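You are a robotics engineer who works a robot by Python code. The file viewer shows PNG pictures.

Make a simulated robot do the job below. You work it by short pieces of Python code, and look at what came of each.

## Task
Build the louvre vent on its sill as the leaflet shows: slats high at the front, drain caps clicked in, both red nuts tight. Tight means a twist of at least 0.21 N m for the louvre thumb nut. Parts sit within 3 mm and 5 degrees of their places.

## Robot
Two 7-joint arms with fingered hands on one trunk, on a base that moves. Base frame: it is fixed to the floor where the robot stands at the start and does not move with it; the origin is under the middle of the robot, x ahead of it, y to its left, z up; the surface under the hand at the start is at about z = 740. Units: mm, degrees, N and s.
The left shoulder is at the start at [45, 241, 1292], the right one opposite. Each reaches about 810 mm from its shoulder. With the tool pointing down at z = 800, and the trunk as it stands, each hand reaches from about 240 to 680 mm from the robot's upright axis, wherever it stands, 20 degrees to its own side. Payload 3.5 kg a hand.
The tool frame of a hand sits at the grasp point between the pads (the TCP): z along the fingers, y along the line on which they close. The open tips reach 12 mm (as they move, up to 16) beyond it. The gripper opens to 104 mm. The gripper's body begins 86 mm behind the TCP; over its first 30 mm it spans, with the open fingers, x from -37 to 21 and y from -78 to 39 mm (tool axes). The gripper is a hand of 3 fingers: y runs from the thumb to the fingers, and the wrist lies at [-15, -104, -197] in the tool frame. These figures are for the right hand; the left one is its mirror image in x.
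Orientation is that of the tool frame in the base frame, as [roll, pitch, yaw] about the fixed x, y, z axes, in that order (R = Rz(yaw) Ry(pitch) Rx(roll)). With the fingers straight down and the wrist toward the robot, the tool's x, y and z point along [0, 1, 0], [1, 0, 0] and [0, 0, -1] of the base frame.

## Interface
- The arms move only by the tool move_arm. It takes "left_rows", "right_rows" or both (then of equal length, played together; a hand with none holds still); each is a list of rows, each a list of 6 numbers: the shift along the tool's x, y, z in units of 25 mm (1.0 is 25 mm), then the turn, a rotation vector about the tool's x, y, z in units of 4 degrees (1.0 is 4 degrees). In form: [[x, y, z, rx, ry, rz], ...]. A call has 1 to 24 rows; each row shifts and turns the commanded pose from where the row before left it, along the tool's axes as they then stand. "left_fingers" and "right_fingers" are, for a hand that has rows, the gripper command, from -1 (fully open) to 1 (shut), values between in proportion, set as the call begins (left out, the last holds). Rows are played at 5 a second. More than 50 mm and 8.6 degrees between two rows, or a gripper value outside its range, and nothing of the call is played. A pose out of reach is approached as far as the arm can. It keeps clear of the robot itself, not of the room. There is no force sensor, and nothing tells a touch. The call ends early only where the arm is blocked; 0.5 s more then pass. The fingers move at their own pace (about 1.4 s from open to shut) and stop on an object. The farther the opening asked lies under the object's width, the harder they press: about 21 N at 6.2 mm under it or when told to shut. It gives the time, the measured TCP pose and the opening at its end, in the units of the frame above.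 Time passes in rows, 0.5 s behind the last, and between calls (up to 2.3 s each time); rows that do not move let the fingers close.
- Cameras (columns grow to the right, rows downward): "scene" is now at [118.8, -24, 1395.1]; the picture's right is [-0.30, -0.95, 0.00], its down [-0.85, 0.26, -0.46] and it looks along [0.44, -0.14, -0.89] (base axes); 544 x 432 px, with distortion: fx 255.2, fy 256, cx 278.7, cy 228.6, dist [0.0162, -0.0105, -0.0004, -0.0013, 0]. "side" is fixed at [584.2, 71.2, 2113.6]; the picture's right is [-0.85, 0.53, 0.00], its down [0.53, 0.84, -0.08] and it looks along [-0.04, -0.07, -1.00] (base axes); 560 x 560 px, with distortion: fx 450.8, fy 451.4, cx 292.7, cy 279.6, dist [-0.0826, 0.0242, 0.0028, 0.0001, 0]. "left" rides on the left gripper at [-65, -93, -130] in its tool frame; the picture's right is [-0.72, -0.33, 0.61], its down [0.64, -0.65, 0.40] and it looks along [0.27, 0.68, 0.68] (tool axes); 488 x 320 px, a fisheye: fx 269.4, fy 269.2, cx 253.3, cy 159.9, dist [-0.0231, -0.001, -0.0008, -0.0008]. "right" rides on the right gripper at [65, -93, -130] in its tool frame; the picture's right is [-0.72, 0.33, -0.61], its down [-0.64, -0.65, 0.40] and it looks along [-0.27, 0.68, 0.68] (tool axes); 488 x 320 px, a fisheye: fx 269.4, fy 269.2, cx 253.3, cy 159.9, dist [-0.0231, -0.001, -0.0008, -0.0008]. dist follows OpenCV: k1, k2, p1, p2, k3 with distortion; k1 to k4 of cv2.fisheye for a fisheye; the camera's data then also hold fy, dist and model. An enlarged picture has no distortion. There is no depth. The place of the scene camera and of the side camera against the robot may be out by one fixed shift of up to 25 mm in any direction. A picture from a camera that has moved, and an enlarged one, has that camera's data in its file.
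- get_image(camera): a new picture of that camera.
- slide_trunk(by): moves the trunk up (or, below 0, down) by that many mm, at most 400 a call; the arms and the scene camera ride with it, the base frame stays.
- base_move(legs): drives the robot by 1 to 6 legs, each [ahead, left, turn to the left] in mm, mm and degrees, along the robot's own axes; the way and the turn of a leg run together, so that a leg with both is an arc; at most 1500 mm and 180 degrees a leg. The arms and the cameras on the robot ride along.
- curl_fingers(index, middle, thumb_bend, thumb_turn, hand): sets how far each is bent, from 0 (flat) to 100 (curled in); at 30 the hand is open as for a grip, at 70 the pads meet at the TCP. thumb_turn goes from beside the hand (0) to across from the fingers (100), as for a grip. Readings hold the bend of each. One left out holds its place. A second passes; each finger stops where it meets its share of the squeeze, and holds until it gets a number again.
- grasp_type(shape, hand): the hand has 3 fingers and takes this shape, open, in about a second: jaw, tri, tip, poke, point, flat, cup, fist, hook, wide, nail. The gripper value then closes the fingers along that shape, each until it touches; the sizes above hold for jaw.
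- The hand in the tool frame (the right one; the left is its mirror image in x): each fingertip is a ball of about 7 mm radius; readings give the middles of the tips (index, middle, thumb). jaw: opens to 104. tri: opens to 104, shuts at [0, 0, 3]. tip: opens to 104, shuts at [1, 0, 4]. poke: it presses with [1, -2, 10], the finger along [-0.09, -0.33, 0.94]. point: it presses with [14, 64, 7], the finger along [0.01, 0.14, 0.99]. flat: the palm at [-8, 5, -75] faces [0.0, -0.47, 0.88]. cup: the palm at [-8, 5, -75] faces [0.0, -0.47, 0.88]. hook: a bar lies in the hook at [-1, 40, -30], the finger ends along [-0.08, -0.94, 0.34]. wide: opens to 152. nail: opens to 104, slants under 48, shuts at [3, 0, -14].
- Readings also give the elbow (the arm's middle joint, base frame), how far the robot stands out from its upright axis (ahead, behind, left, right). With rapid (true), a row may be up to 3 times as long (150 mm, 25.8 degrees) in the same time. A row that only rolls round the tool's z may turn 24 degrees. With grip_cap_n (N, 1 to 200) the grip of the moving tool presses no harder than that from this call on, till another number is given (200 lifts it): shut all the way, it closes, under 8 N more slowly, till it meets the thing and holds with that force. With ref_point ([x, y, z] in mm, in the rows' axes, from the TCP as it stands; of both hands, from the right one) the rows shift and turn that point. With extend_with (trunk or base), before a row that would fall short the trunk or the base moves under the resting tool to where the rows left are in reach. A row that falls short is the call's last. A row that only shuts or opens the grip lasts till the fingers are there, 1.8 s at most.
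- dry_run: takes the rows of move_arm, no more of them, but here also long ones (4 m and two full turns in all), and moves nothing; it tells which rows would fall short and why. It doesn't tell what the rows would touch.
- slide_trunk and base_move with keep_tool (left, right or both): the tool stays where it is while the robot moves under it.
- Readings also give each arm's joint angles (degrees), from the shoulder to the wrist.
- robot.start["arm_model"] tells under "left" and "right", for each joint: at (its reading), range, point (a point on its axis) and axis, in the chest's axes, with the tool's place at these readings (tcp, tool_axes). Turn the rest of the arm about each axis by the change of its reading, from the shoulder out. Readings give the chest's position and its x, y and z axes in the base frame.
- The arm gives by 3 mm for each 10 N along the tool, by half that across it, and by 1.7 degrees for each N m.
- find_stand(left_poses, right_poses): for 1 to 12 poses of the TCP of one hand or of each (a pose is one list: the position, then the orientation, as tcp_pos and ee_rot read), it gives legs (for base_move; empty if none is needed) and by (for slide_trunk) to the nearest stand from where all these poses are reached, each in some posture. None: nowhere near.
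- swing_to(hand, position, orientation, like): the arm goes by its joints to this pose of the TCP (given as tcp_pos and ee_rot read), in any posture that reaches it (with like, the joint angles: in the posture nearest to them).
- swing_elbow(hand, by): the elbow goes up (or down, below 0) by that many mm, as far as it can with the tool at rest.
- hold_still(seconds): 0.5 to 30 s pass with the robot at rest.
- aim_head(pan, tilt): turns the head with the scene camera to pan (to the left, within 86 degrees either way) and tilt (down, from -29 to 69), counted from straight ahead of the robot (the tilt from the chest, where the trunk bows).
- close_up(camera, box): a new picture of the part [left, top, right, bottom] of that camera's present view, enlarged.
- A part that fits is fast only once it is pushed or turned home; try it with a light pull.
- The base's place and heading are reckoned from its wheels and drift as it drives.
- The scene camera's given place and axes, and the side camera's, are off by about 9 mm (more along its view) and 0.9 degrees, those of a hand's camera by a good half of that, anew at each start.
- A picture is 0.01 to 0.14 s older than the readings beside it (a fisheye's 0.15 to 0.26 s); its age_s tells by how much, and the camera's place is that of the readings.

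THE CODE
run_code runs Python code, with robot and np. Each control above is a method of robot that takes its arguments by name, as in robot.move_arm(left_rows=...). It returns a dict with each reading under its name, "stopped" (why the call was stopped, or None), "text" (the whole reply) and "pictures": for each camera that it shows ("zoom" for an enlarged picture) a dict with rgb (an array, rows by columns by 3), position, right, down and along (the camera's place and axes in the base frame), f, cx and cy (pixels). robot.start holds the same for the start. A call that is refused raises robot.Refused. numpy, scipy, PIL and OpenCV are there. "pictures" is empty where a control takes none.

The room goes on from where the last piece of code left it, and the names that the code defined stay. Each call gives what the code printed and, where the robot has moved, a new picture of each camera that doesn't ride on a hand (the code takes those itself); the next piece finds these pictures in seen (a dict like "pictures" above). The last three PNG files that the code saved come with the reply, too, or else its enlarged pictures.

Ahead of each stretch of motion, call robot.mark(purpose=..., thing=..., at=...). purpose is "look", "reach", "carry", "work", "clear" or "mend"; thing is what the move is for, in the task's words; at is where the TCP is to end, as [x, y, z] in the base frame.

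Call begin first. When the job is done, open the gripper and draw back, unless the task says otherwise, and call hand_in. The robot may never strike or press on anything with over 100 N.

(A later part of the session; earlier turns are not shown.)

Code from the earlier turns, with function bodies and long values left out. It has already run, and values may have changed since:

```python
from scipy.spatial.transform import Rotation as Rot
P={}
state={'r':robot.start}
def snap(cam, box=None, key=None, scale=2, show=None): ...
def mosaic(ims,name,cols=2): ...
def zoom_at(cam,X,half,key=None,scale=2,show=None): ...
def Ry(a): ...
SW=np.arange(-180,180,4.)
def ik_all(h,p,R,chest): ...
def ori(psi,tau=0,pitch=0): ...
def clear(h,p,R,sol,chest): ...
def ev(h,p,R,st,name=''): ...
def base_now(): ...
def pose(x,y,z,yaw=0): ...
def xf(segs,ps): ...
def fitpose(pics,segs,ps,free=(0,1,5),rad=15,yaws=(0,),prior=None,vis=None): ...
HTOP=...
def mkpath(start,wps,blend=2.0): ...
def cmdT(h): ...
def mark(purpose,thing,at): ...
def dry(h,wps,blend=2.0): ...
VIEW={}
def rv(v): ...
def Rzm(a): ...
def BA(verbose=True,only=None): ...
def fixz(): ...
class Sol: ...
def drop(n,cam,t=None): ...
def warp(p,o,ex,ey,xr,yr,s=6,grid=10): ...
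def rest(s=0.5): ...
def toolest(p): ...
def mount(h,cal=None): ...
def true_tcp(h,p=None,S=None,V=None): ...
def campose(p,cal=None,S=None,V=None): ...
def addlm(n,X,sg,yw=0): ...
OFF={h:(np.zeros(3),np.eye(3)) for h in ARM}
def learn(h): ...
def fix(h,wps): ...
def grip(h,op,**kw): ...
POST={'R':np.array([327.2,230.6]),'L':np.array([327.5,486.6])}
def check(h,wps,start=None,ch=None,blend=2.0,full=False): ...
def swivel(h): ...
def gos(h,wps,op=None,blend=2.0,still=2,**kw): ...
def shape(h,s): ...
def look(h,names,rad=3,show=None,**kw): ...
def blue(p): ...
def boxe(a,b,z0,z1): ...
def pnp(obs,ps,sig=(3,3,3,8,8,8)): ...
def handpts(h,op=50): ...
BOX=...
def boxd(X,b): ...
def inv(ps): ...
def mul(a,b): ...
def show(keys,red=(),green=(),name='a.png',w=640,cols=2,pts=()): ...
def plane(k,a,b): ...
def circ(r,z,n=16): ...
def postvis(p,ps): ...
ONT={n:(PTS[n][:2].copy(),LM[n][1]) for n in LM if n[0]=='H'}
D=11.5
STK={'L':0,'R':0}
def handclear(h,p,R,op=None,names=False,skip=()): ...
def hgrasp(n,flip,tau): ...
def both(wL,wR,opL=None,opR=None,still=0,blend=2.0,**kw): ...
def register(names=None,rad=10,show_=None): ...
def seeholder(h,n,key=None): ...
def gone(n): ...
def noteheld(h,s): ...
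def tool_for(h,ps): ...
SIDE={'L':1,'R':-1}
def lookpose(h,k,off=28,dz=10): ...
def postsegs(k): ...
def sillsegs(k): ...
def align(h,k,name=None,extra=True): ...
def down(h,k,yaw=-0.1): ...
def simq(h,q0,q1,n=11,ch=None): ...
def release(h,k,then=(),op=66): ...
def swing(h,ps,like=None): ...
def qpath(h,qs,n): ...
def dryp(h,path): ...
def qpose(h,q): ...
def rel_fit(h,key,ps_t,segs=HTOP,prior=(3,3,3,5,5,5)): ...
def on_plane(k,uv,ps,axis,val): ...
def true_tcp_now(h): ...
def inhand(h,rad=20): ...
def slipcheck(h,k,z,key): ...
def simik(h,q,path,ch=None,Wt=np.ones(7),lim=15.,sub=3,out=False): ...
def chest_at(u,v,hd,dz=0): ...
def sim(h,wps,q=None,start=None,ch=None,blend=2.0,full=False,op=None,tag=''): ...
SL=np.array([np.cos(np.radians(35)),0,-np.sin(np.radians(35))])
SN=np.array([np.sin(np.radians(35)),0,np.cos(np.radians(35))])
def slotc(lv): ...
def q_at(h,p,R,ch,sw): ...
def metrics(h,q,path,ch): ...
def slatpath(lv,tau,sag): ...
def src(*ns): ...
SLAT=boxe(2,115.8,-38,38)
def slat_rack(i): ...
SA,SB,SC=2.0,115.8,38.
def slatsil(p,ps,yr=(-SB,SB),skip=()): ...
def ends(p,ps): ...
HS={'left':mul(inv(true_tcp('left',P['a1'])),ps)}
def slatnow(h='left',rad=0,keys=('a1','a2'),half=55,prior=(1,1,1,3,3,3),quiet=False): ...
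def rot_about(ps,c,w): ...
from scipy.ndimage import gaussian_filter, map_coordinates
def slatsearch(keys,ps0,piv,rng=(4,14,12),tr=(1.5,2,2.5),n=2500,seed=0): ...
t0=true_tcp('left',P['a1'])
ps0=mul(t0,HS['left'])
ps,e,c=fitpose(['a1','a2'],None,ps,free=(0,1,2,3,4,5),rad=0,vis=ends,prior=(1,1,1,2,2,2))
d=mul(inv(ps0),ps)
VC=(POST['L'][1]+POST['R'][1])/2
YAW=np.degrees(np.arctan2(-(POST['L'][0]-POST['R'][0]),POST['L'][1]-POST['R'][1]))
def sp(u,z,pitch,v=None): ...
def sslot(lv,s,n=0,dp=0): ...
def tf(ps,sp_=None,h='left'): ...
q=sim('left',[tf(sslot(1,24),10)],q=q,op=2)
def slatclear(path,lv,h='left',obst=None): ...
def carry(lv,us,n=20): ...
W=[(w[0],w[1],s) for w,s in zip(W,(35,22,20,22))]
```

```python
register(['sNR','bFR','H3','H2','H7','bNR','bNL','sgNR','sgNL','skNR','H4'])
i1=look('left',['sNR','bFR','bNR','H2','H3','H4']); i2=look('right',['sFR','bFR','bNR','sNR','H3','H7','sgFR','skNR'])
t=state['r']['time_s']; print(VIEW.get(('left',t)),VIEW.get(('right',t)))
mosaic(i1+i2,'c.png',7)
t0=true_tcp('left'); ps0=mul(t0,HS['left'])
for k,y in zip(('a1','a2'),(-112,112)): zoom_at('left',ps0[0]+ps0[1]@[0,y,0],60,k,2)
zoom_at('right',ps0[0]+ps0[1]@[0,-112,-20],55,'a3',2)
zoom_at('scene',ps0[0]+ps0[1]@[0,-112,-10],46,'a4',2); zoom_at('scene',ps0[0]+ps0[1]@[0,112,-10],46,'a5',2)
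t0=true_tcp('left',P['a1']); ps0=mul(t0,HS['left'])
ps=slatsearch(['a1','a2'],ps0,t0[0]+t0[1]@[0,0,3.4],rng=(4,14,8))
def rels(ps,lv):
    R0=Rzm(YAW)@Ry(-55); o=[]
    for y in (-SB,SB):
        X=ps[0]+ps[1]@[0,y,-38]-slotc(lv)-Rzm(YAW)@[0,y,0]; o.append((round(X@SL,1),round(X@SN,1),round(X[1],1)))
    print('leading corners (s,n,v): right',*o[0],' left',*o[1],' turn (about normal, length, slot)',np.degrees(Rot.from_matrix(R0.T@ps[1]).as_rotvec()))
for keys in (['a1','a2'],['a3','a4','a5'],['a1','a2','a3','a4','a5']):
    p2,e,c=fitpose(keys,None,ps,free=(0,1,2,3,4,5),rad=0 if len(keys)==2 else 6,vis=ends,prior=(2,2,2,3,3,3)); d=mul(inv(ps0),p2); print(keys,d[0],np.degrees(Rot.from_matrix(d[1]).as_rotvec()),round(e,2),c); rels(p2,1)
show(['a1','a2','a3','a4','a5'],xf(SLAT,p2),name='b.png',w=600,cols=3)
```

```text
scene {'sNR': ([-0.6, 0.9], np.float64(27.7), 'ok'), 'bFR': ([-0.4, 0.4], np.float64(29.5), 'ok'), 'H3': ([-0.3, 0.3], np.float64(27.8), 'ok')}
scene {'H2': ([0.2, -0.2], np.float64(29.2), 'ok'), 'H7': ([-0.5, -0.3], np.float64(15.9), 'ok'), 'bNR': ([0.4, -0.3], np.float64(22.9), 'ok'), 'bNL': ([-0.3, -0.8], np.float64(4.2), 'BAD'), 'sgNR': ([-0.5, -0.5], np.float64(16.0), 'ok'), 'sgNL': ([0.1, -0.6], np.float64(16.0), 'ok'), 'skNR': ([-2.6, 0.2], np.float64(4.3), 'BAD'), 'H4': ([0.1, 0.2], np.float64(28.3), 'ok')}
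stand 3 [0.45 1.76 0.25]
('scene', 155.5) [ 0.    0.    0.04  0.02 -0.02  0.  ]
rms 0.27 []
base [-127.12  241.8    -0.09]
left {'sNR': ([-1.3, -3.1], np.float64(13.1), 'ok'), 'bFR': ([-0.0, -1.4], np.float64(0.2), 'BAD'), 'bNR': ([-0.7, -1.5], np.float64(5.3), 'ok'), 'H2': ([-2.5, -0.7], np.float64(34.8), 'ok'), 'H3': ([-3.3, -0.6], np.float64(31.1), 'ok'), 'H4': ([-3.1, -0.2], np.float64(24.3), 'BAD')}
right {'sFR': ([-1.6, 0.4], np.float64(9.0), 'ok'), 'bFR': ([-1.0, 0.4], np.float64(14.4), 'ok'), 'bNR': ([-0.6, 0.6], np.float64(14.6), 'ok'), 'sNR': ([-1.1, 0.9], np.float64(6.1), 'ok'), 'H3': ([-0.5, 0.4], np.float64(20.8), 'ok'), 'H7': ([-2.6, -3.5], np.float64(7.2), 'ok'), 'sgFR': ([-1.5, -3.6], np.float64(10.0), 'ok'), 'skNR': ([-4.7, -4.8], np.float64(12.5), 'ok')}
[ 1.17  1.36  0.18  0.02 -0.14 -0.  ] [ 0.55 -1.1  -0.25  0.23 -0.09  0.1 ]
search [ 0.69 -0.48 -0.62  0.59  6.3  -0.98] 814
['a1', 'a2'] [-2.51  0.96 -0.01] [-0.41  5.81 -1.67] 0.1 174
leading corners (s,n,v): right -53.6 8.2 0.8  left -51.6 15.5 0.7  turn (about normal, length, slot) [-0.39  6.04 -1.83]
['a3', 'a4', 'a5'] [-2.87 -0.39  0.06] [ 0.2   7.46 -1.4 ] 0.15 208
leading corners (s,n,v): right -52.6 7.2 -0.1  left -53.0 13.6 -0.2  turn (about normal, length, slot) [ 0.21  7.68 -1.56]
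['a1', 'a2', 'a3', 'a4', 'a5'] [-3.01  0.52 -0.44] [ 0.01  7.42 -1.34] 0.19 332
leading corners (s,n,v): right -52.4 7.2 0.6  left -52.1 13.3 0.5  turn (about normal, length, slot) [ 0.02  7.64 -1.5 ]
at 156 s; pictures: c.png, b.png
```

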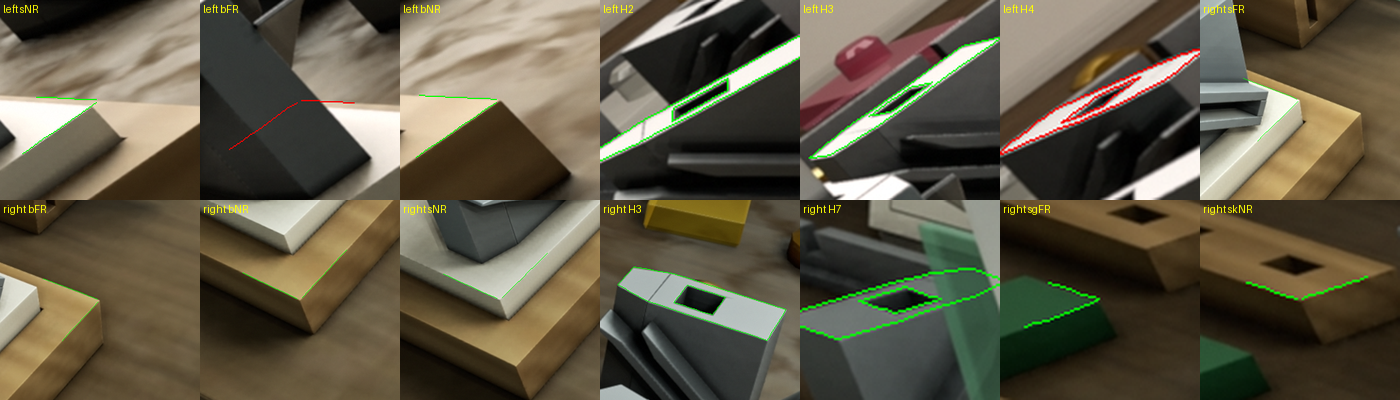

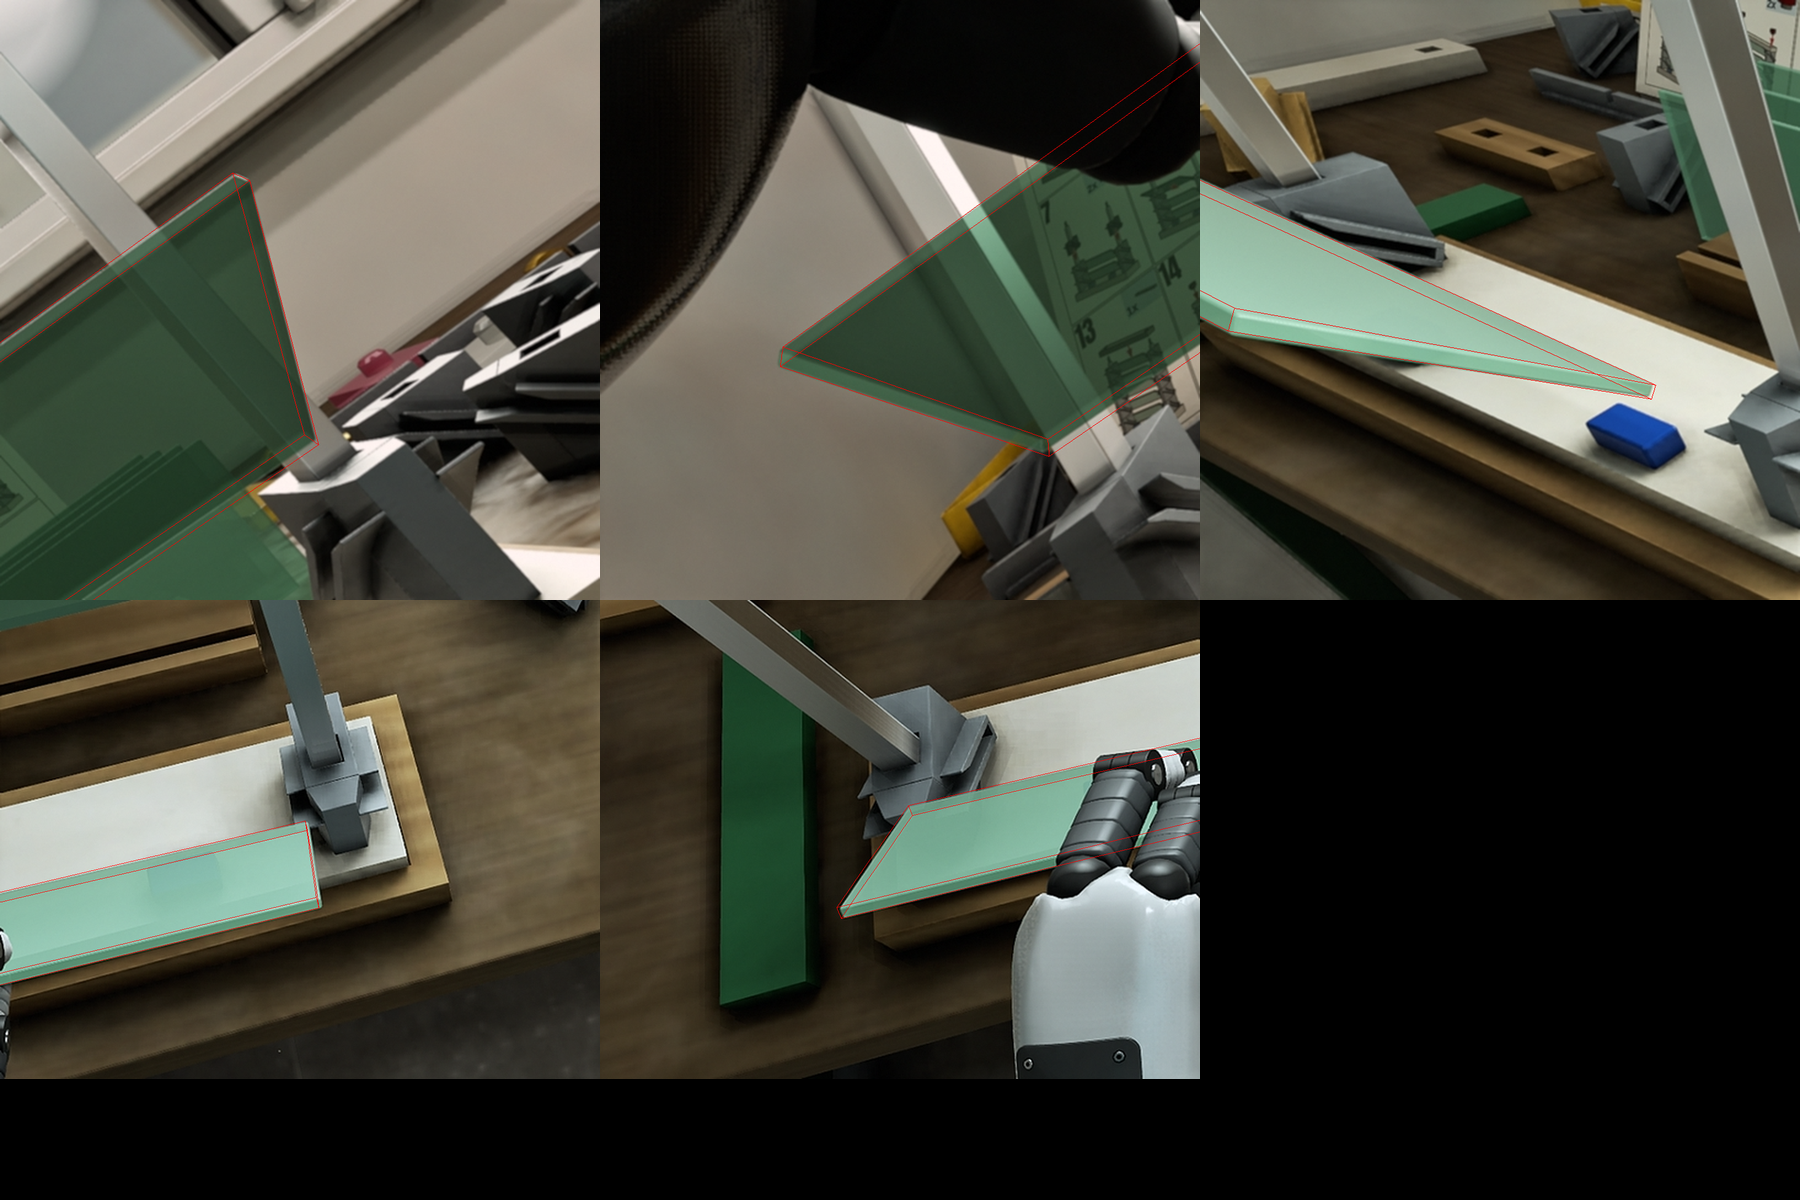

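```python
HC={'left':mul(inv(cmdT('left')),p2)}; HS['left']=mul(inv(t0),p2)
def tc(ps,sp_=None,h='left'):
    t=mul(ps,inv(HC[h])); return (t[0],t[1]) if sp_ is None else (t[0],t[1],sp_)
gos('left',[tc(sslot(1,-44,4),12),tc(sslot(1,-35,1.5),8)],blend=1.5,still=2)
def measure(lv,h='left',other=True,scene=True,name='b.png',search=False):
    t0=true_tcp(h); ps0=mul(cmdT(h),HC[h]); keys=['a1','a2']
    for k,y in zip(('a1','a2'),(-112,112)): zoom_at(h,ps0[0]+ps0[1]@[0,y,-5],60,k,2)
    o='right' if h=='left' else 'left'
    if other: zoom_at(o,ps0[0]+ps0[1]@[0,-112 if h=='left' else 112,-20],55,'a3',2); keys.append('a3')
    if scene: zoom_at('scene',ps0[0]+ps0[1]@[0,-112,-10],46,'a4',2); zoom_at('scene',ps0[0]+ps0[1]@[0,112,-10],46,'a5',2); keys+=['a4','a5']
    t0=true_tcp(h,P['a1']); ps0=mul(t0,HS[h]); ps=slatsearch(['a1','a2'],ps0,t0[0]+t0[1]@[0,0,3.4],rng=(3,10,6) if search else (1.5,4,2),n=2500 if search else 600)
    out=[]
    for ks in (['a1','a2'],keys[2:],keys):
        if len(ks)<2: continue
        p2,e,c=fitpose(ks,None,ps,free=(0,1,2,3,4,5),rad=0 if ks==['a1','a2'] else 6,vis=ends,prior=(2,2,2,3,3,3)); d=mul(inv(ps0),p2); print(ks,d[0],np.degrees(Rot.from_matrix(d[1]).as_rotvec()),round(e,2),c); rels(p2,lv); out.append(p2)
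    show(keys,xf(SLAT,p2),green=lips(lv),name=name,w=600,cols=3); return out,t0
def lips(lv):
    o=[]
    for k in POST:
        c=np.r_[POST[k],slotc(lv)[2]]; y=np.array([0,-SIDE[k]*19.,0])
        for n,s0 in ((2.5,-12),(-2.5,-22)): o.append((c+y+SN*n+SL*s0,c+y+SN*n+SL*24))
        o+=xf(HTOP,pose(*POST[k],769.4+42*lv,YAW))
    return o
look('left',['bNR','H2','H3']); look('right',['sFR','bFR','bNR','sNR','H3','H7','sgFR']); register(['sNR','bFR','H3','H2','H7','bNR','sgNR','sgNL','H4'])
out,t0=measure(1)
```

```text
left t=157.3 tcp [245.02 357.82 848.7 ] off cmd [ 0.28 -0.88 -1.67] [-0.1  -0.04 -0.07] open 0.0 q [0, 28, -62, 84, -114, -64, 137] elbow [ -86.  604. 1015.] chest z 1293.0
left {'bNR': ([3.2, -3.1], np.float64(3.3), 'ok'), 'H2': ([17.4, -13.4], np.float64(15.9), 'BAD'), 'H3': ([28.2, -8.1], np.float64(0.3), 'BAD')}
right {'sFR': ([-1.6, 0.4], np.float64(8.5), 'ok'), 'bFR': ([-1.0, 0.4], np.float64(15.2), 'ok'), 'bNR': ([-0.6, 0.6], np.float64(14.7), 'ok'), 'sNR': ([-1.1, 0.9], np.float64(6.5), 'ok'), 'H3': ([-0.4, 0.4], np.float64(21.7), 'ok'), 'H7': ([-2.6, -3.5], np.float64(6.7), 'ok'), 'sgFR': ([-1.5, -3.6], np.float64(10.3), 'ok')}
scene {'sNR': ([-0.5, 0.3], np.float64(27.4), 'ok'), 'bFR': ([-0.3, -0.2], np.float64(29.5), 'ok'), 'H3': ([-0.2, -0.2], np.float64(27.7), 'ok')}
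scene {'H2': ([0.2, -0.2], np.float64(28.8), 'ok'), 'H7': ([-0.6, -0.4], np.float64(15.5), 'ok'), 'bNR': ([0.4, -0.4], np.float64(22.1), 'ok'), 'sgNR': ([-0.4, -0.6], np.float64(16.7), 'ok'), 'sgNL': ([0.0, -0.6], np.float64(17.4), 'ok'), 'H4': ([0.2, 0.2], np.float64(28.5), 'ok')}
stand 3 [0.4  1.69 0.25]
('scene', 157.3) [ 0.    0.    0.06  0.02 -0.02  0.  ]
rms 0.27 []
base [-127.14  241.72   -0.09]
search [-0.42  0.    0.47 -0.24 -1.35  0.01] 810
['a1', 'a2'] [ 0.55 -0.3   0.04] [ 0.36 -1.5   0.17] 0.08 173
leading corners (s,n,v): right -33.4 3.9 -0.1  left -35.1 2.6 -0.1  turn (about normal, length, slot) [ 0.42 -1.73  0.33]
['a3', 'a4', 'a5'] [0.38 0.05 0.7 ] [ 0.27  0.7  -0.28] 0.15 205
leading corners (s,n,v): right -34.2 1.4 0.2  left -35.6 1.8 0.2  turn (about normal, length, slot) [ 0.34  0.46 -0.11]
['a1', 'a2', 'a3', 'a4', 'a5'] [ 0.15  0.24 -0.47] [ 0.08  0.03 -0.12] 0.09 333
leading corners (s,n,v): right -33.4 1.9 0.3  left -34.0 1.7 0.3  turn (about normal, length, slot) [ 0.15 -0.2   0.04]
at 157 s; pictures: scene, side, b.png
```

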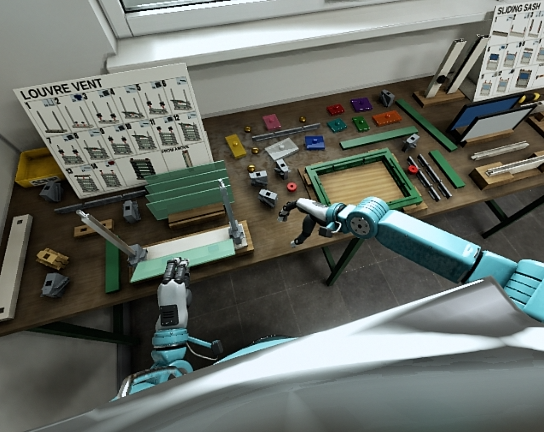

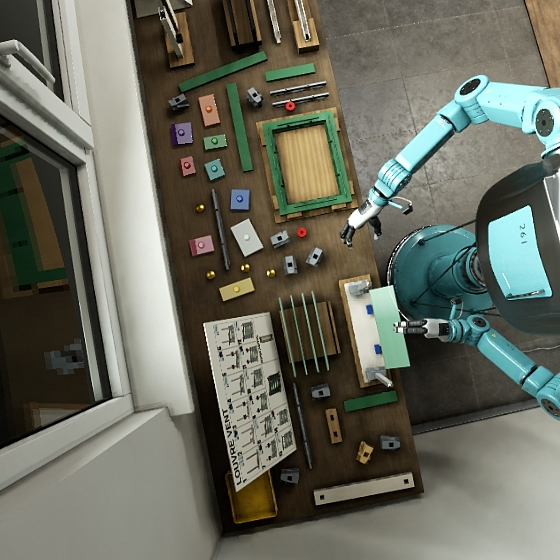

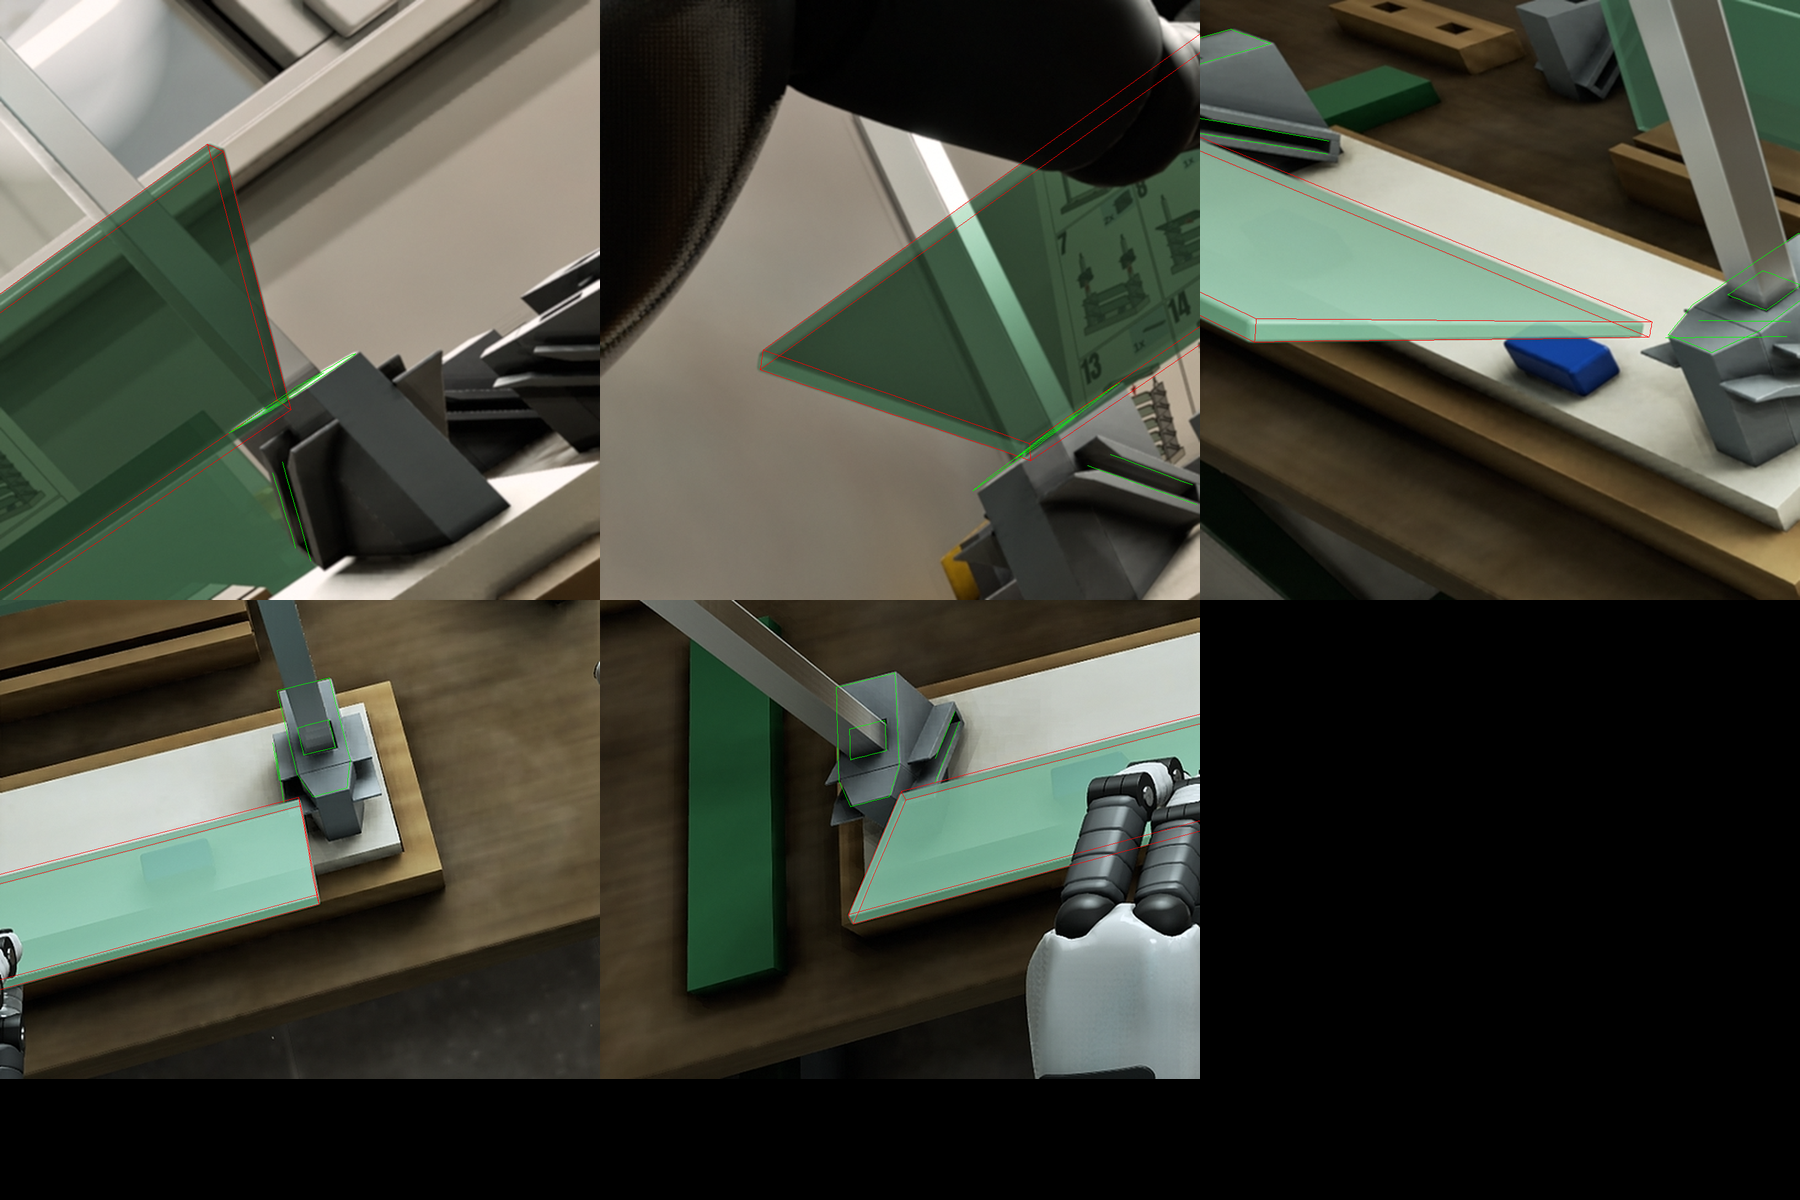

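```python
drop('bNR','left')
HC['left']=mul(inv(cmdT('left')),out[-1]); HS['left']=mul(inv(t0),out[-1])
mark('work','slat',tc(sslot(1,24))[0])
gos('left',[tc(sslot(1,-26,0.8),6),tc(sslot(1,-14,0),6),tc(sslot(1,4,0),9)],blend=1.5,still=2)
print(state['r']['left_fingertips']); out,t0=measure(1)
```

```text
left t=159.2 tcp [273.76 357.08 825.9 ] off cmd [-0.96 -1.42 -1.54] [0.13 0.13 0.25] open 0.0 q [5, 24, -63, 74, -114, -63, 142] elbow [ -66.  585. 1006.] chest z 1293.0
[[-2.5, 7.4, 4.3], [11.2, 5.5, 3.6], [1.5, -5.5, 2.4]]
search [ 1.42 -1.64 -1.72  0.79 -0.99  0.82] 711
['a1', 'a2'] [ 0.55 -0.97 -0.21] [-0.03 -1.03  0.36] 0.09 158
leading corners (s,n,v): right 4.0 1.5 -1.3  left 3.5 0.1 -1.3  turn (about normal, length, slot) [ 0.13 -0.86  0.36]
['a3', 'a4', 'a5'] [ 1.84 -0.21  0.06] [-0.13  0.41  0.33] 0.12 117
leading corners (s,n,v): right 3.6 1.8 -0.6  left 3.4 0.5 -0.6  turn (about normal, length, slot) [0.04 0.58 0.33]
['a1', 'a2', 'a3', 'a4', 'a5'] [ 1.63  0.5  -1.48] [-0.01 -0.54  0.4 ] 0.14 251
leading corners (s,n,v): right 5.3 2.4 0.2  left 4.7 0.7 0.2  turn (about normal, length, slot) [ 0.15 -0.37  0.4 ]
at 159 s; pictures: scene, side, b.png
```

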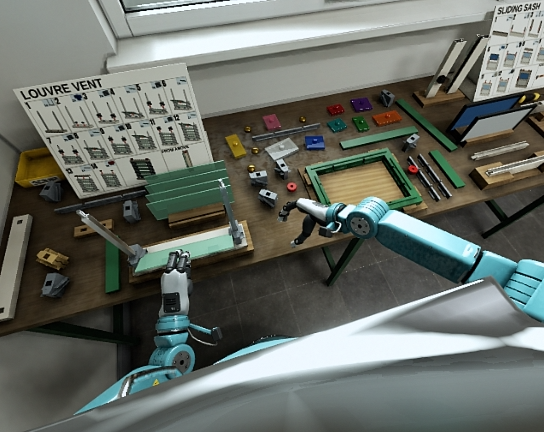

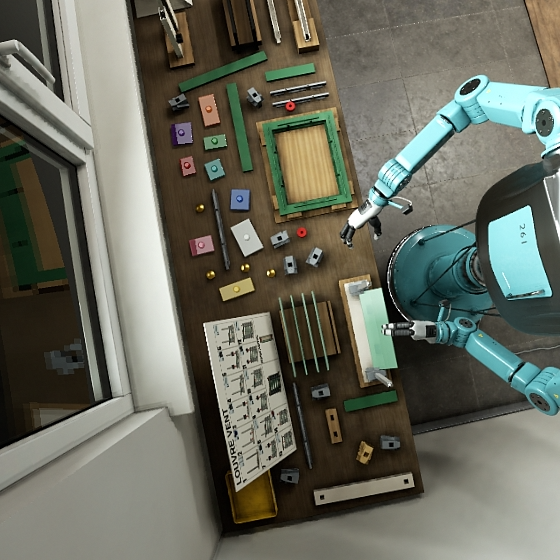

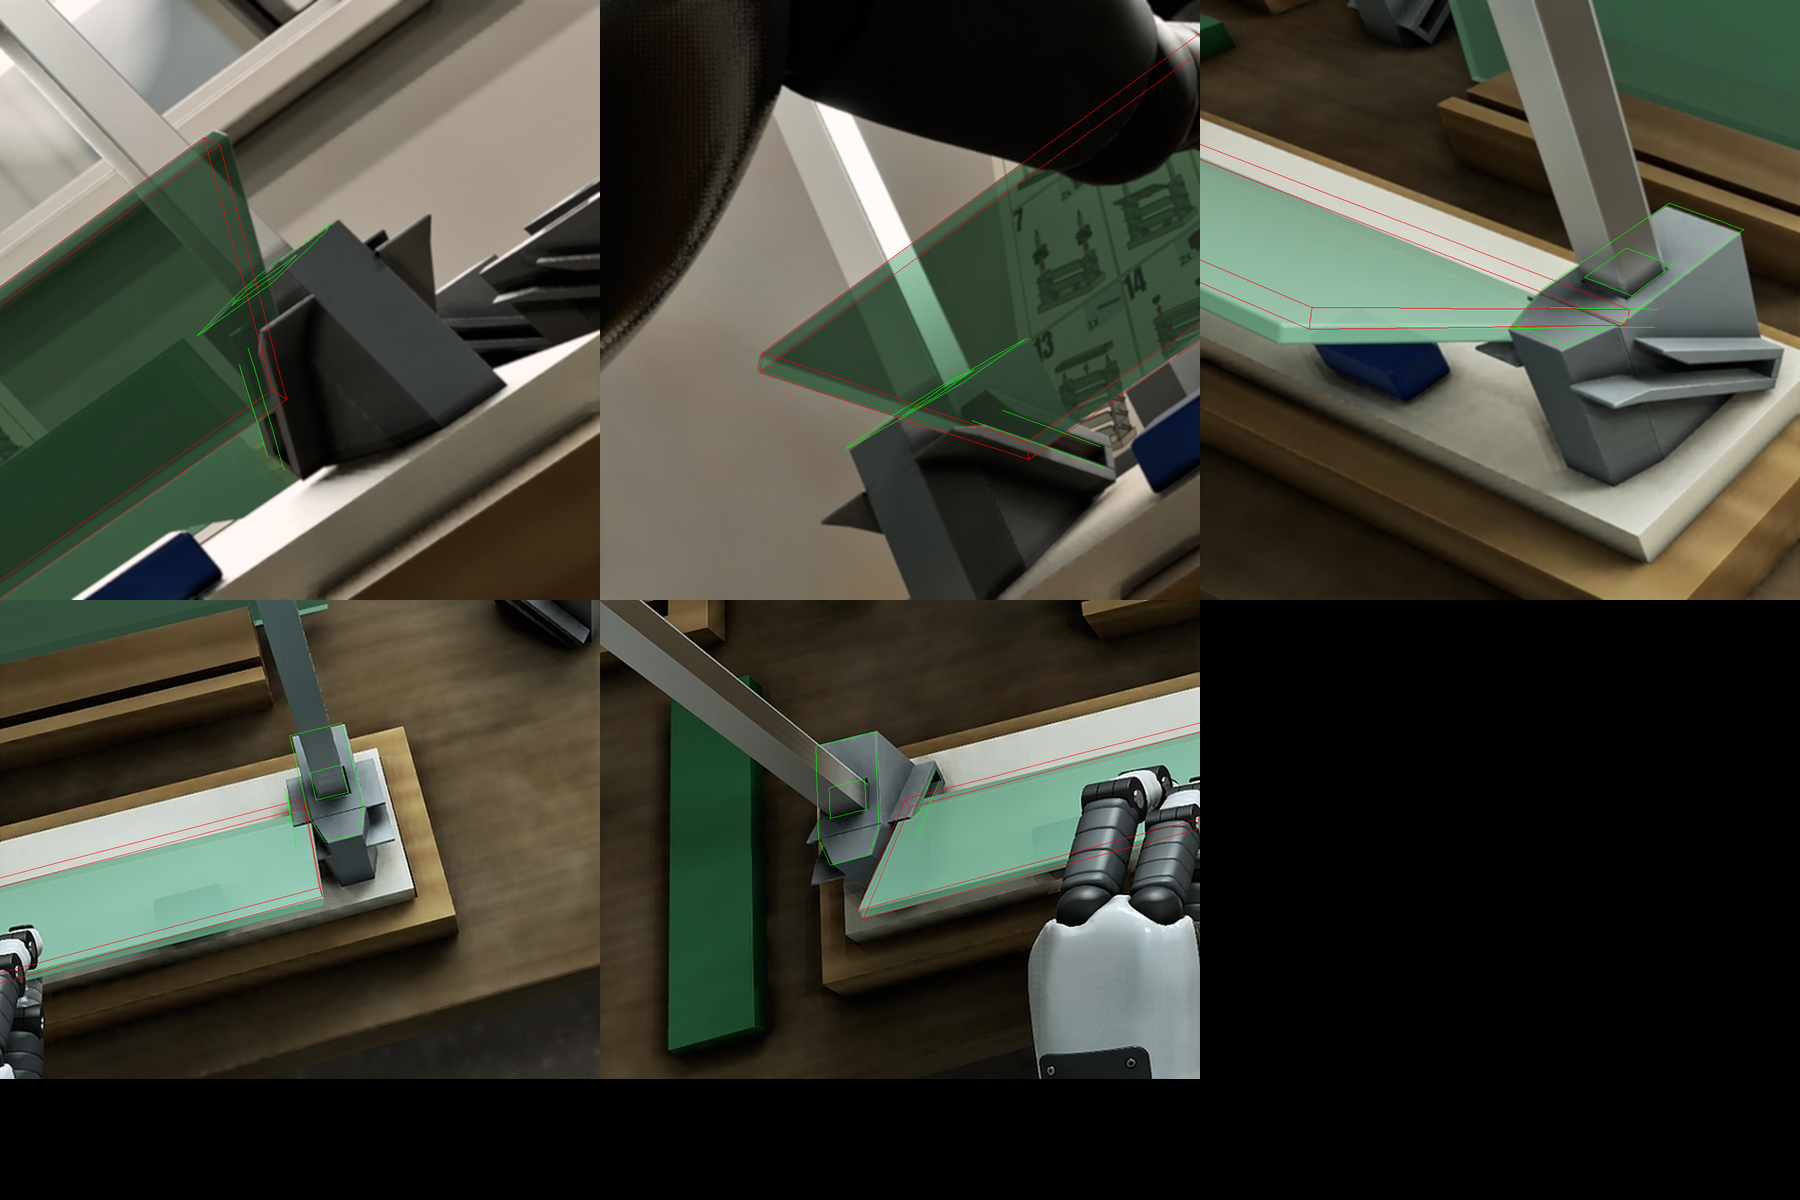

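```python
gos('left',[tc(sslot(1,18,0),9),tc(sslot(1,26,0),5)],blend=1.5,still=1)
print(state['r']['left_fingertips'])
def seatview(lv,name='b.png',cams=(('left',-1),('left',1),('right',-1),('right',1),('scene',-1),('scene',1))):
    ps=sslot(lv,24); ks=[]
    for i,(c,s) in enumerate(cams):
        zoom_at(c,ps[0]+[0,s*112,0],{'left':55,'right':50,'scene':46,'side':47}[c] if not(c=='right' and s==1) else 41,f'v{i}',2); ks.append(f'v{i}')
    show(ks,xf(SLAT,ps),name=name,w=600,cols=3); return ks
look('right',['sFR','bFR','bNR','sNR','H3','H7','sgFR']); register(['sNR','bFR','H3','H2','H7','bNR','sgNR','sgNL','H4'])
ks=seatview(1)
for kk in (['v0','v1'],['v2','v4','v5']):
    p2,e,c=fitpose(kk,None,sslot(1,24),free=(0,1,2,3,4,5),rad=0,vis=ends,prior=(2,2,2,1,1,1)); print(e,c); rels(p2,1)
```

```text
left t=160.4 tcp [292.85 357.71 813.7 ] off cmd [ 0.11 -0.79 -1.12] [0.13 0.13 0.15] open 0.0 q [8, 22, -63, 68, -115, -64, 146] elbow [ -48.  572. 1003.] chest z 1293.0
[[-2.5, 7.4, 4.3], [11.2, 5.5, 3.6], [1.5, -5.5, 2.4]]
right {'sFR': ([-1.6, 0.4], np.float64(9.1), 'ok'), 'bFR': ([-1.0, 0.4], np.float64(14.5), 'ok'), 'bNR': ([-0.7, 0.7], np.float64(14.7), 'ok'), 'sNR': ([-1.2, 0.9], np.float64(6.2), 'ok'), 'H3': ([-0.3, 0.4], np.float64(22.0), 'ok'), 'H7': ([-2.5, -3.1], np.float64(7.1), 'ok'), 'sgFR': ([-1.5, -3.2], np.float64(10.0), 'ok')}
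scene {'sNR': ([-0.6, 0.2], np.float64(28.4), 'ok'), 'bFR': ([-0.3, -0.3], np.float64(29.6), 'ok'), 'H3': ([-0.2, -0.3], np.float64(27.5), 'ok')}
scene {'H2': ([0.1, -0.2], np.float64(28.9), 'ok'), 'H7': ([-0.6, -0.3], np.float64(15.9), 'ok'), 'bNR': ([0.4, -0.3], np.float64(21.9), 'ok'), 'sgNR': ([-0.5, -0.6], np.float64(16.4), 'ok'), 'sgNL': ([0.0, -0.6], np.float64(18.5), 'ok'), 'H4': ([0.1, 0.2], np.float64(28.3), 'ok')}
stand 3 [0.42 1.7  0.25]
('scene', 160.4) [ 0.    0.    0.06  0.02 -0.02  0.  ]
rms 0.27 []
base [-127.12  241.74   -0.09]
0.08179050482384635 112
leading corners (s,n,v): right 26.5 2.5 -1.0  left 23.4 -0.1 -1.0  turn (about normal, length, slot) [ 0.75 -0.2   0.64]
0.1892986238132219 160
leading corners (s,n,v): right 24.0 -0.4 -0.7  left 25.5 0.2 -0.7  turn (about normal, length, slot) [-0.37  1.03 -0.16]
at 160 s; pictures: scene, side, b.png
```

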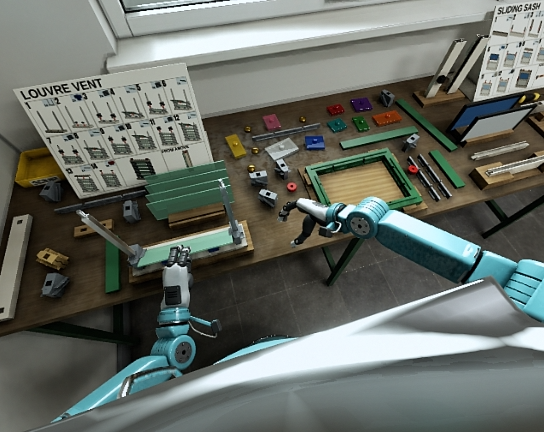

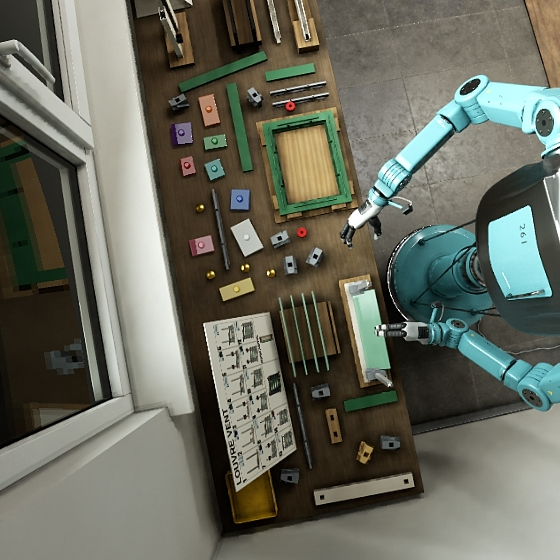

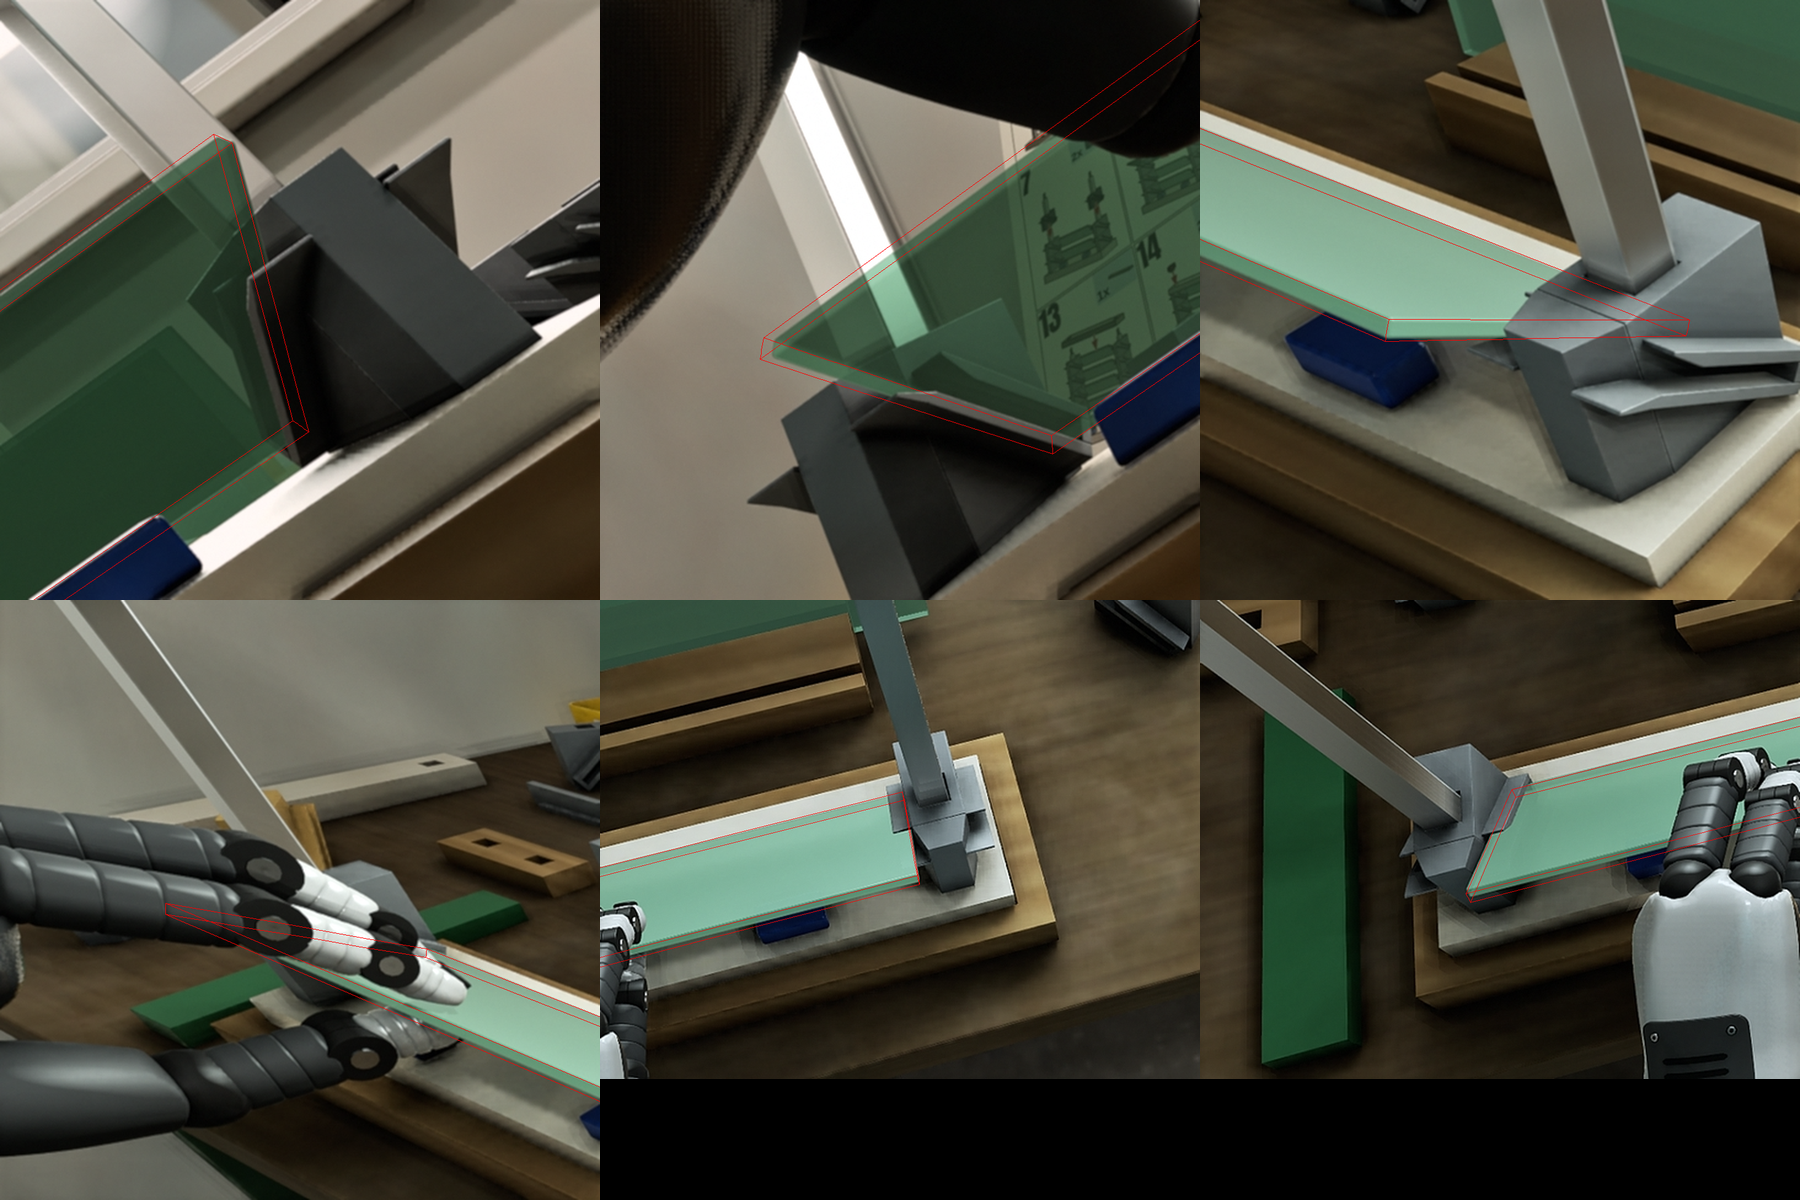

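```python
NS=[1]  # slats fitted
def setboxes():
    BOX['slats']=((422+34*NS[0],211,739),(562,446,821))
    BOX['louvre']=((282,240,769),(353,478,769.4+42*NS[0]+11))
    for k in POST: BOX['stack'+k]=((POST[k][0]-26,POST[k][1]-19,769),(POST[k][0]+26,POST[k][1]+19,769.4+42*STK[k]))
setboxes()
st=(*base_now(),0)
state['op']=68
for st in ((-127,242,0,0),(-127,242,0,-50),(-90,242,0,0),(-90,242,0,-50),(-65,255,0,-50),(-90,230,0,-30)):
    print(st)
    for tau in (28,35):
        p,R=hgrasp('H9',0,tau); state['skip']=['H9']; print(ev('left',p,R,st,f'H9 {tau}'))
    for tau in (-28,-35):
        p,R=hgrasp('H4',0,tau); state['skip']=['H4']; print(ev('right',p,R,st,f'H4 {tau}'))
state['skip']=[]
for h,k,sg in (('left','L',1),('right','R',-1)):
    for tau in (20,24,28,35):
        print(h,tau,[handclear(h,np.r_[POST[k],769.4+42*lv-D],ori(0,sg*tau),68,True).get('post'+k) for lv in (2,3,4,5)])
```

```text
(-127, 242, 0, 0)
H9 28          out of reach
H9 35          out of reach
H4 -28         out of reach
H4 -35         out of reach
(-127, 242, 0, -50)
H9 28          L=558 hc=-8 |a sw -140..140 best sw-132 m12 c14 q[71, 23, 135, 45, -58, -78, -94] |b sw -140..140 best sw-132 m12 c14 q[71, 23, 135, 45, 122, 78, 86]
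H9 35          L=579 hc=-8 |a sw -136..148 best sw-136 m4 c-5 q[63, 32, 143, 24, -64, -78, -82] |b sw -136..148 best sw-136 m4 c-5 q[63, 32, 143, 24, 116, 78, 98]
H4 -28         out of reach
H4 -35         out of reach
(-90, 242, 0, 0)
H9 28          L=567 hc=-8 |a sw -132..148 best sw-124 m12 c14 q[59, 25, 135, 38, -50, -77, -96] |b sw -132..148 best sw-124 m12 c14 q[59, 25, 135, 38, 130, 77, 84]
H9 35          out of reach
H4 -28         out of reach
H4 -35         out of reach
(-90, 242, 0, -50)
H9 28          L=537 hc=-8 |a sw -140..136 best sw-132 m12 c14 q[73, 22, 135, 57, -57, -82, -102] |b sw -140..136 best sw-132 m12 c14 q[73, 22, 135, 57, 123, 82, 78]
H9 35          L=559 hc=-8 |a sw -136..144 best sw-136 m6 c-5 q[69, 28, 141, 44, -62, -84, -94] |b sw -136..144 best sw-136 m6 c-5 q[69, 28, 141, 44, 118, 84, 86]
H4 -28         L=578 hc=49 |a sw -140..140 best sw-36 m24 c204 q[53, 1, 38, 26, 20, -54, -41] |b sw -140..140 best sw-8 m24 c211 q[51, 6, 11, 26, -137, 51, 145]
H4 -35         out of reach
(-65, 255, 0, -50)
H9 28          L=516 hc=-8 |a sw -140..132 best sw-132 m11 c14 q[75, 19, 136, 67, -56, -85, -109] |b sw -140..132 best sw-132 m11 c14 q[75, 19, 136, 67, 124, 85, 71]
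H9 35          L=538 hc=-8 |a sw -140..140 best sw-140 m4 c-5 q[73, 27, 143, 56, -65, -85, -102] |b sw -140..140 best sw-140 m4 c-5 q[73, 27, 143, 56, 115, 85, 78]
H4 -28         L=560 hc=49 |a sw -140..140 best sw32 m42 c227 q[42, 20, -25, 44, 70, -46, -18] |b sw -140..140 best sw112 m34 c270 q[70, 30, -113, 44, -12, 20, 135]
H4 -35         L=574 hc=49 |a sw -140..140 best sw-16 m30 c204 q[46, 7, 21, 32, 43, -59, -37] |b sw -140..140 best sw84 m30 c262 q[58, 27, -80, 32, -38, 34, 141]
(-90, 230, 0, -30)
H9 28          L=556 hc=-8 |a sw -136..144 best sw-128 m12 c14 q[66, 25, 135, 46, -54, -81, -98] |b sw -136..144 best sw-128 m12 c14 q[66, 25, 135, 46, 126, 81, 82]
H9 35          L=578 hc=-8 |a sw -132..152 best sw-132 m4 c-5 q[58, 33, 143, 25, -60, -80, -86] |b sw -132..152 best sw-132 m4 c-5 q[58, 33, 143, 25, 120, 80, 94]
H4 -28         out of reach
H4 -35         out of reach
left 20 [3, 3, 3, 18]
left 24 [9, 9, 9, 19]
left 28 [14, 14, 14, 20]
left 35 [23, 23, 23, 23]
right 20 [3, 3, 3, 18]
right 24 [9, 9, 9, 19]
right 28 [14, 14, 14, 20]
right 35 [23, 23, 23, 23]
at 160 s; pictures: none, as the robot has not moved
```

```python
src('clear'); print(ONT['Ht'],ONT['H9'])
state['skip']=['H9']
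for tau in (25,28,32):
  for op in (68,62,58):
    p,R=hgrasp('H9',0,tau); print(tau,op,handclear('left',p,R,op,True),handclear('left',p+Rzm(-9.9)@[-4,0,0],R,op,True))
for st in ((-65,255,0,-50),(-60,220,0,-50),(-50,200,0,-40)):
    ch=chest_at(*st); p,R=hgrasp('H9',0,28); s=ik_all('left',p,R,ch); c=clear('left',p,R,s,ch); print(st,s['L'],s['wr'].round())
    for sw in (-20,0,20,40,60): i=np.argmin(abs(SW-sw)); print('  ',sw,s['qa'][i].round(),round(s['ma'][i]),round(c[i]),s['el'][i].round())
state['skip']=[]
p=zoom_at('side',(360,705,770),47,'sd',2); q=zoom_at('scene',(360,705,770),46,'sz',2); show(['sd','sz'],name='a.png',w=700)
```

```text
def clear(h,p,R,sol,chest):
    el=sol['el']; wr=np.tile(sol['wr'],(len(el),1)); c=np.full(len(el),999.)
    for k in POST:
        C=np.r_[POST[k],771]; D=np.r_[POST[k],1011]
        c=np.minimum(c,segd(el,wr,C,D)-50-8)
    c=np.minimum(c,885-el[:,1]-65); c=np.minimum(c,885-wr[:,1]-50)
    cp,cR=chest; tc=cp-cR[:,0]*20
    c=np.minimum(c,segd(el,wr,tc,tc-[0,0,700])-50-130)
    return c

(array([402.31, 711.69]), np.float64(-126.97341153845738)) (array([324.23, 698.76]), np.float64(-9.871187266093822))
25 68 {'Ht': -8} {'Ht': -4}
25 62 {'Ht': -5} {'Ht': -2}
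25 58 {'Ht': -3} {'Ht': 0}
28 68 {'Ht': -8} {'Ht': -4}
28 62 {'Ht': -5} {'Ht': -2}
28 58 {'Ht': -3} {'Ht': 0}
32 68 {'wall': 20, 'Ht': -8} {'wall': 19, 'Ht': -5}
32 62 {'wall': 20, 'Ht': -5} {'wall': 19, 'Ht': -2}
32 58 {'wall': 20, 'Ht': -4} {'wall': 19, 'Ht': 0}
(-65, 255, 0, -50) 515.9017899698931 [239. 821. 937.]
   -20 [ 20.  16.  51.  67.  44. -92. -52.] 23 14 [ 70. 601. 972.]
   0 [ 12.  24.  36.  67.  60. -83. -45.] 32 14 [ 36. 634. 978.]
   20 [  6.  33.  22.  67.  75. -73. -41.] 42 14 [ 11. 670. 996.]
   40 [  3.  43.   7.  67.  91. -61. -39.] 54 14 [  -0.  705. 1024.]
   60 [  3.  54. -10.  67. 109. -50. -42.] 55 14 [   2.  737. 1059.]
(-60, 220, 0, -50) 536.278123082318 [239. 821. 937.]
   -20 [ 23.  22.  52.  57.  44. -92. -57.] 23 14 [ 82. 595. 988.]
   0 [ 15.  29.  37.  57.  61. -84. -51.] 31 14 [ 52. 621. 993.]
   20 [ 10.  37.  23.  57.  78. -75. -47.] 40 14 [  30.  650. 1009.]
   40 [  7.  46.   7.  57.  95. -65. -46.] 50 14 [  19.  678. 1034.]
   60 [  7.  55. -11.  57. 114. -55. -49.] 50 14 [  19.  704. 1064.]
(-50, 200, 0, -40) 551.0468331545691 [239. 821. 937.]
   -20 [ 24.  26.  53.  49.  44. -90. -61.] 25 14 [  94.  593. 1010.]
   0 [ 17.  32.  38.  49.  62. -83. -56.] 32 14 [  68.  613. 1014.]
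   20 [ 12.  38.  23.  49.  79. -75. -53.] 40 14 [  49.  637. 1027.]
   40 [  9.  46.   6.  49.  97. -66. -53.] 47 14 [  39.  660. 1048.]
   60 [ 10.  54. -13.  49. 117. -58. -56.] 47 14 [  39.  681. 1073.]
at 160 s; pictures: a.png
```

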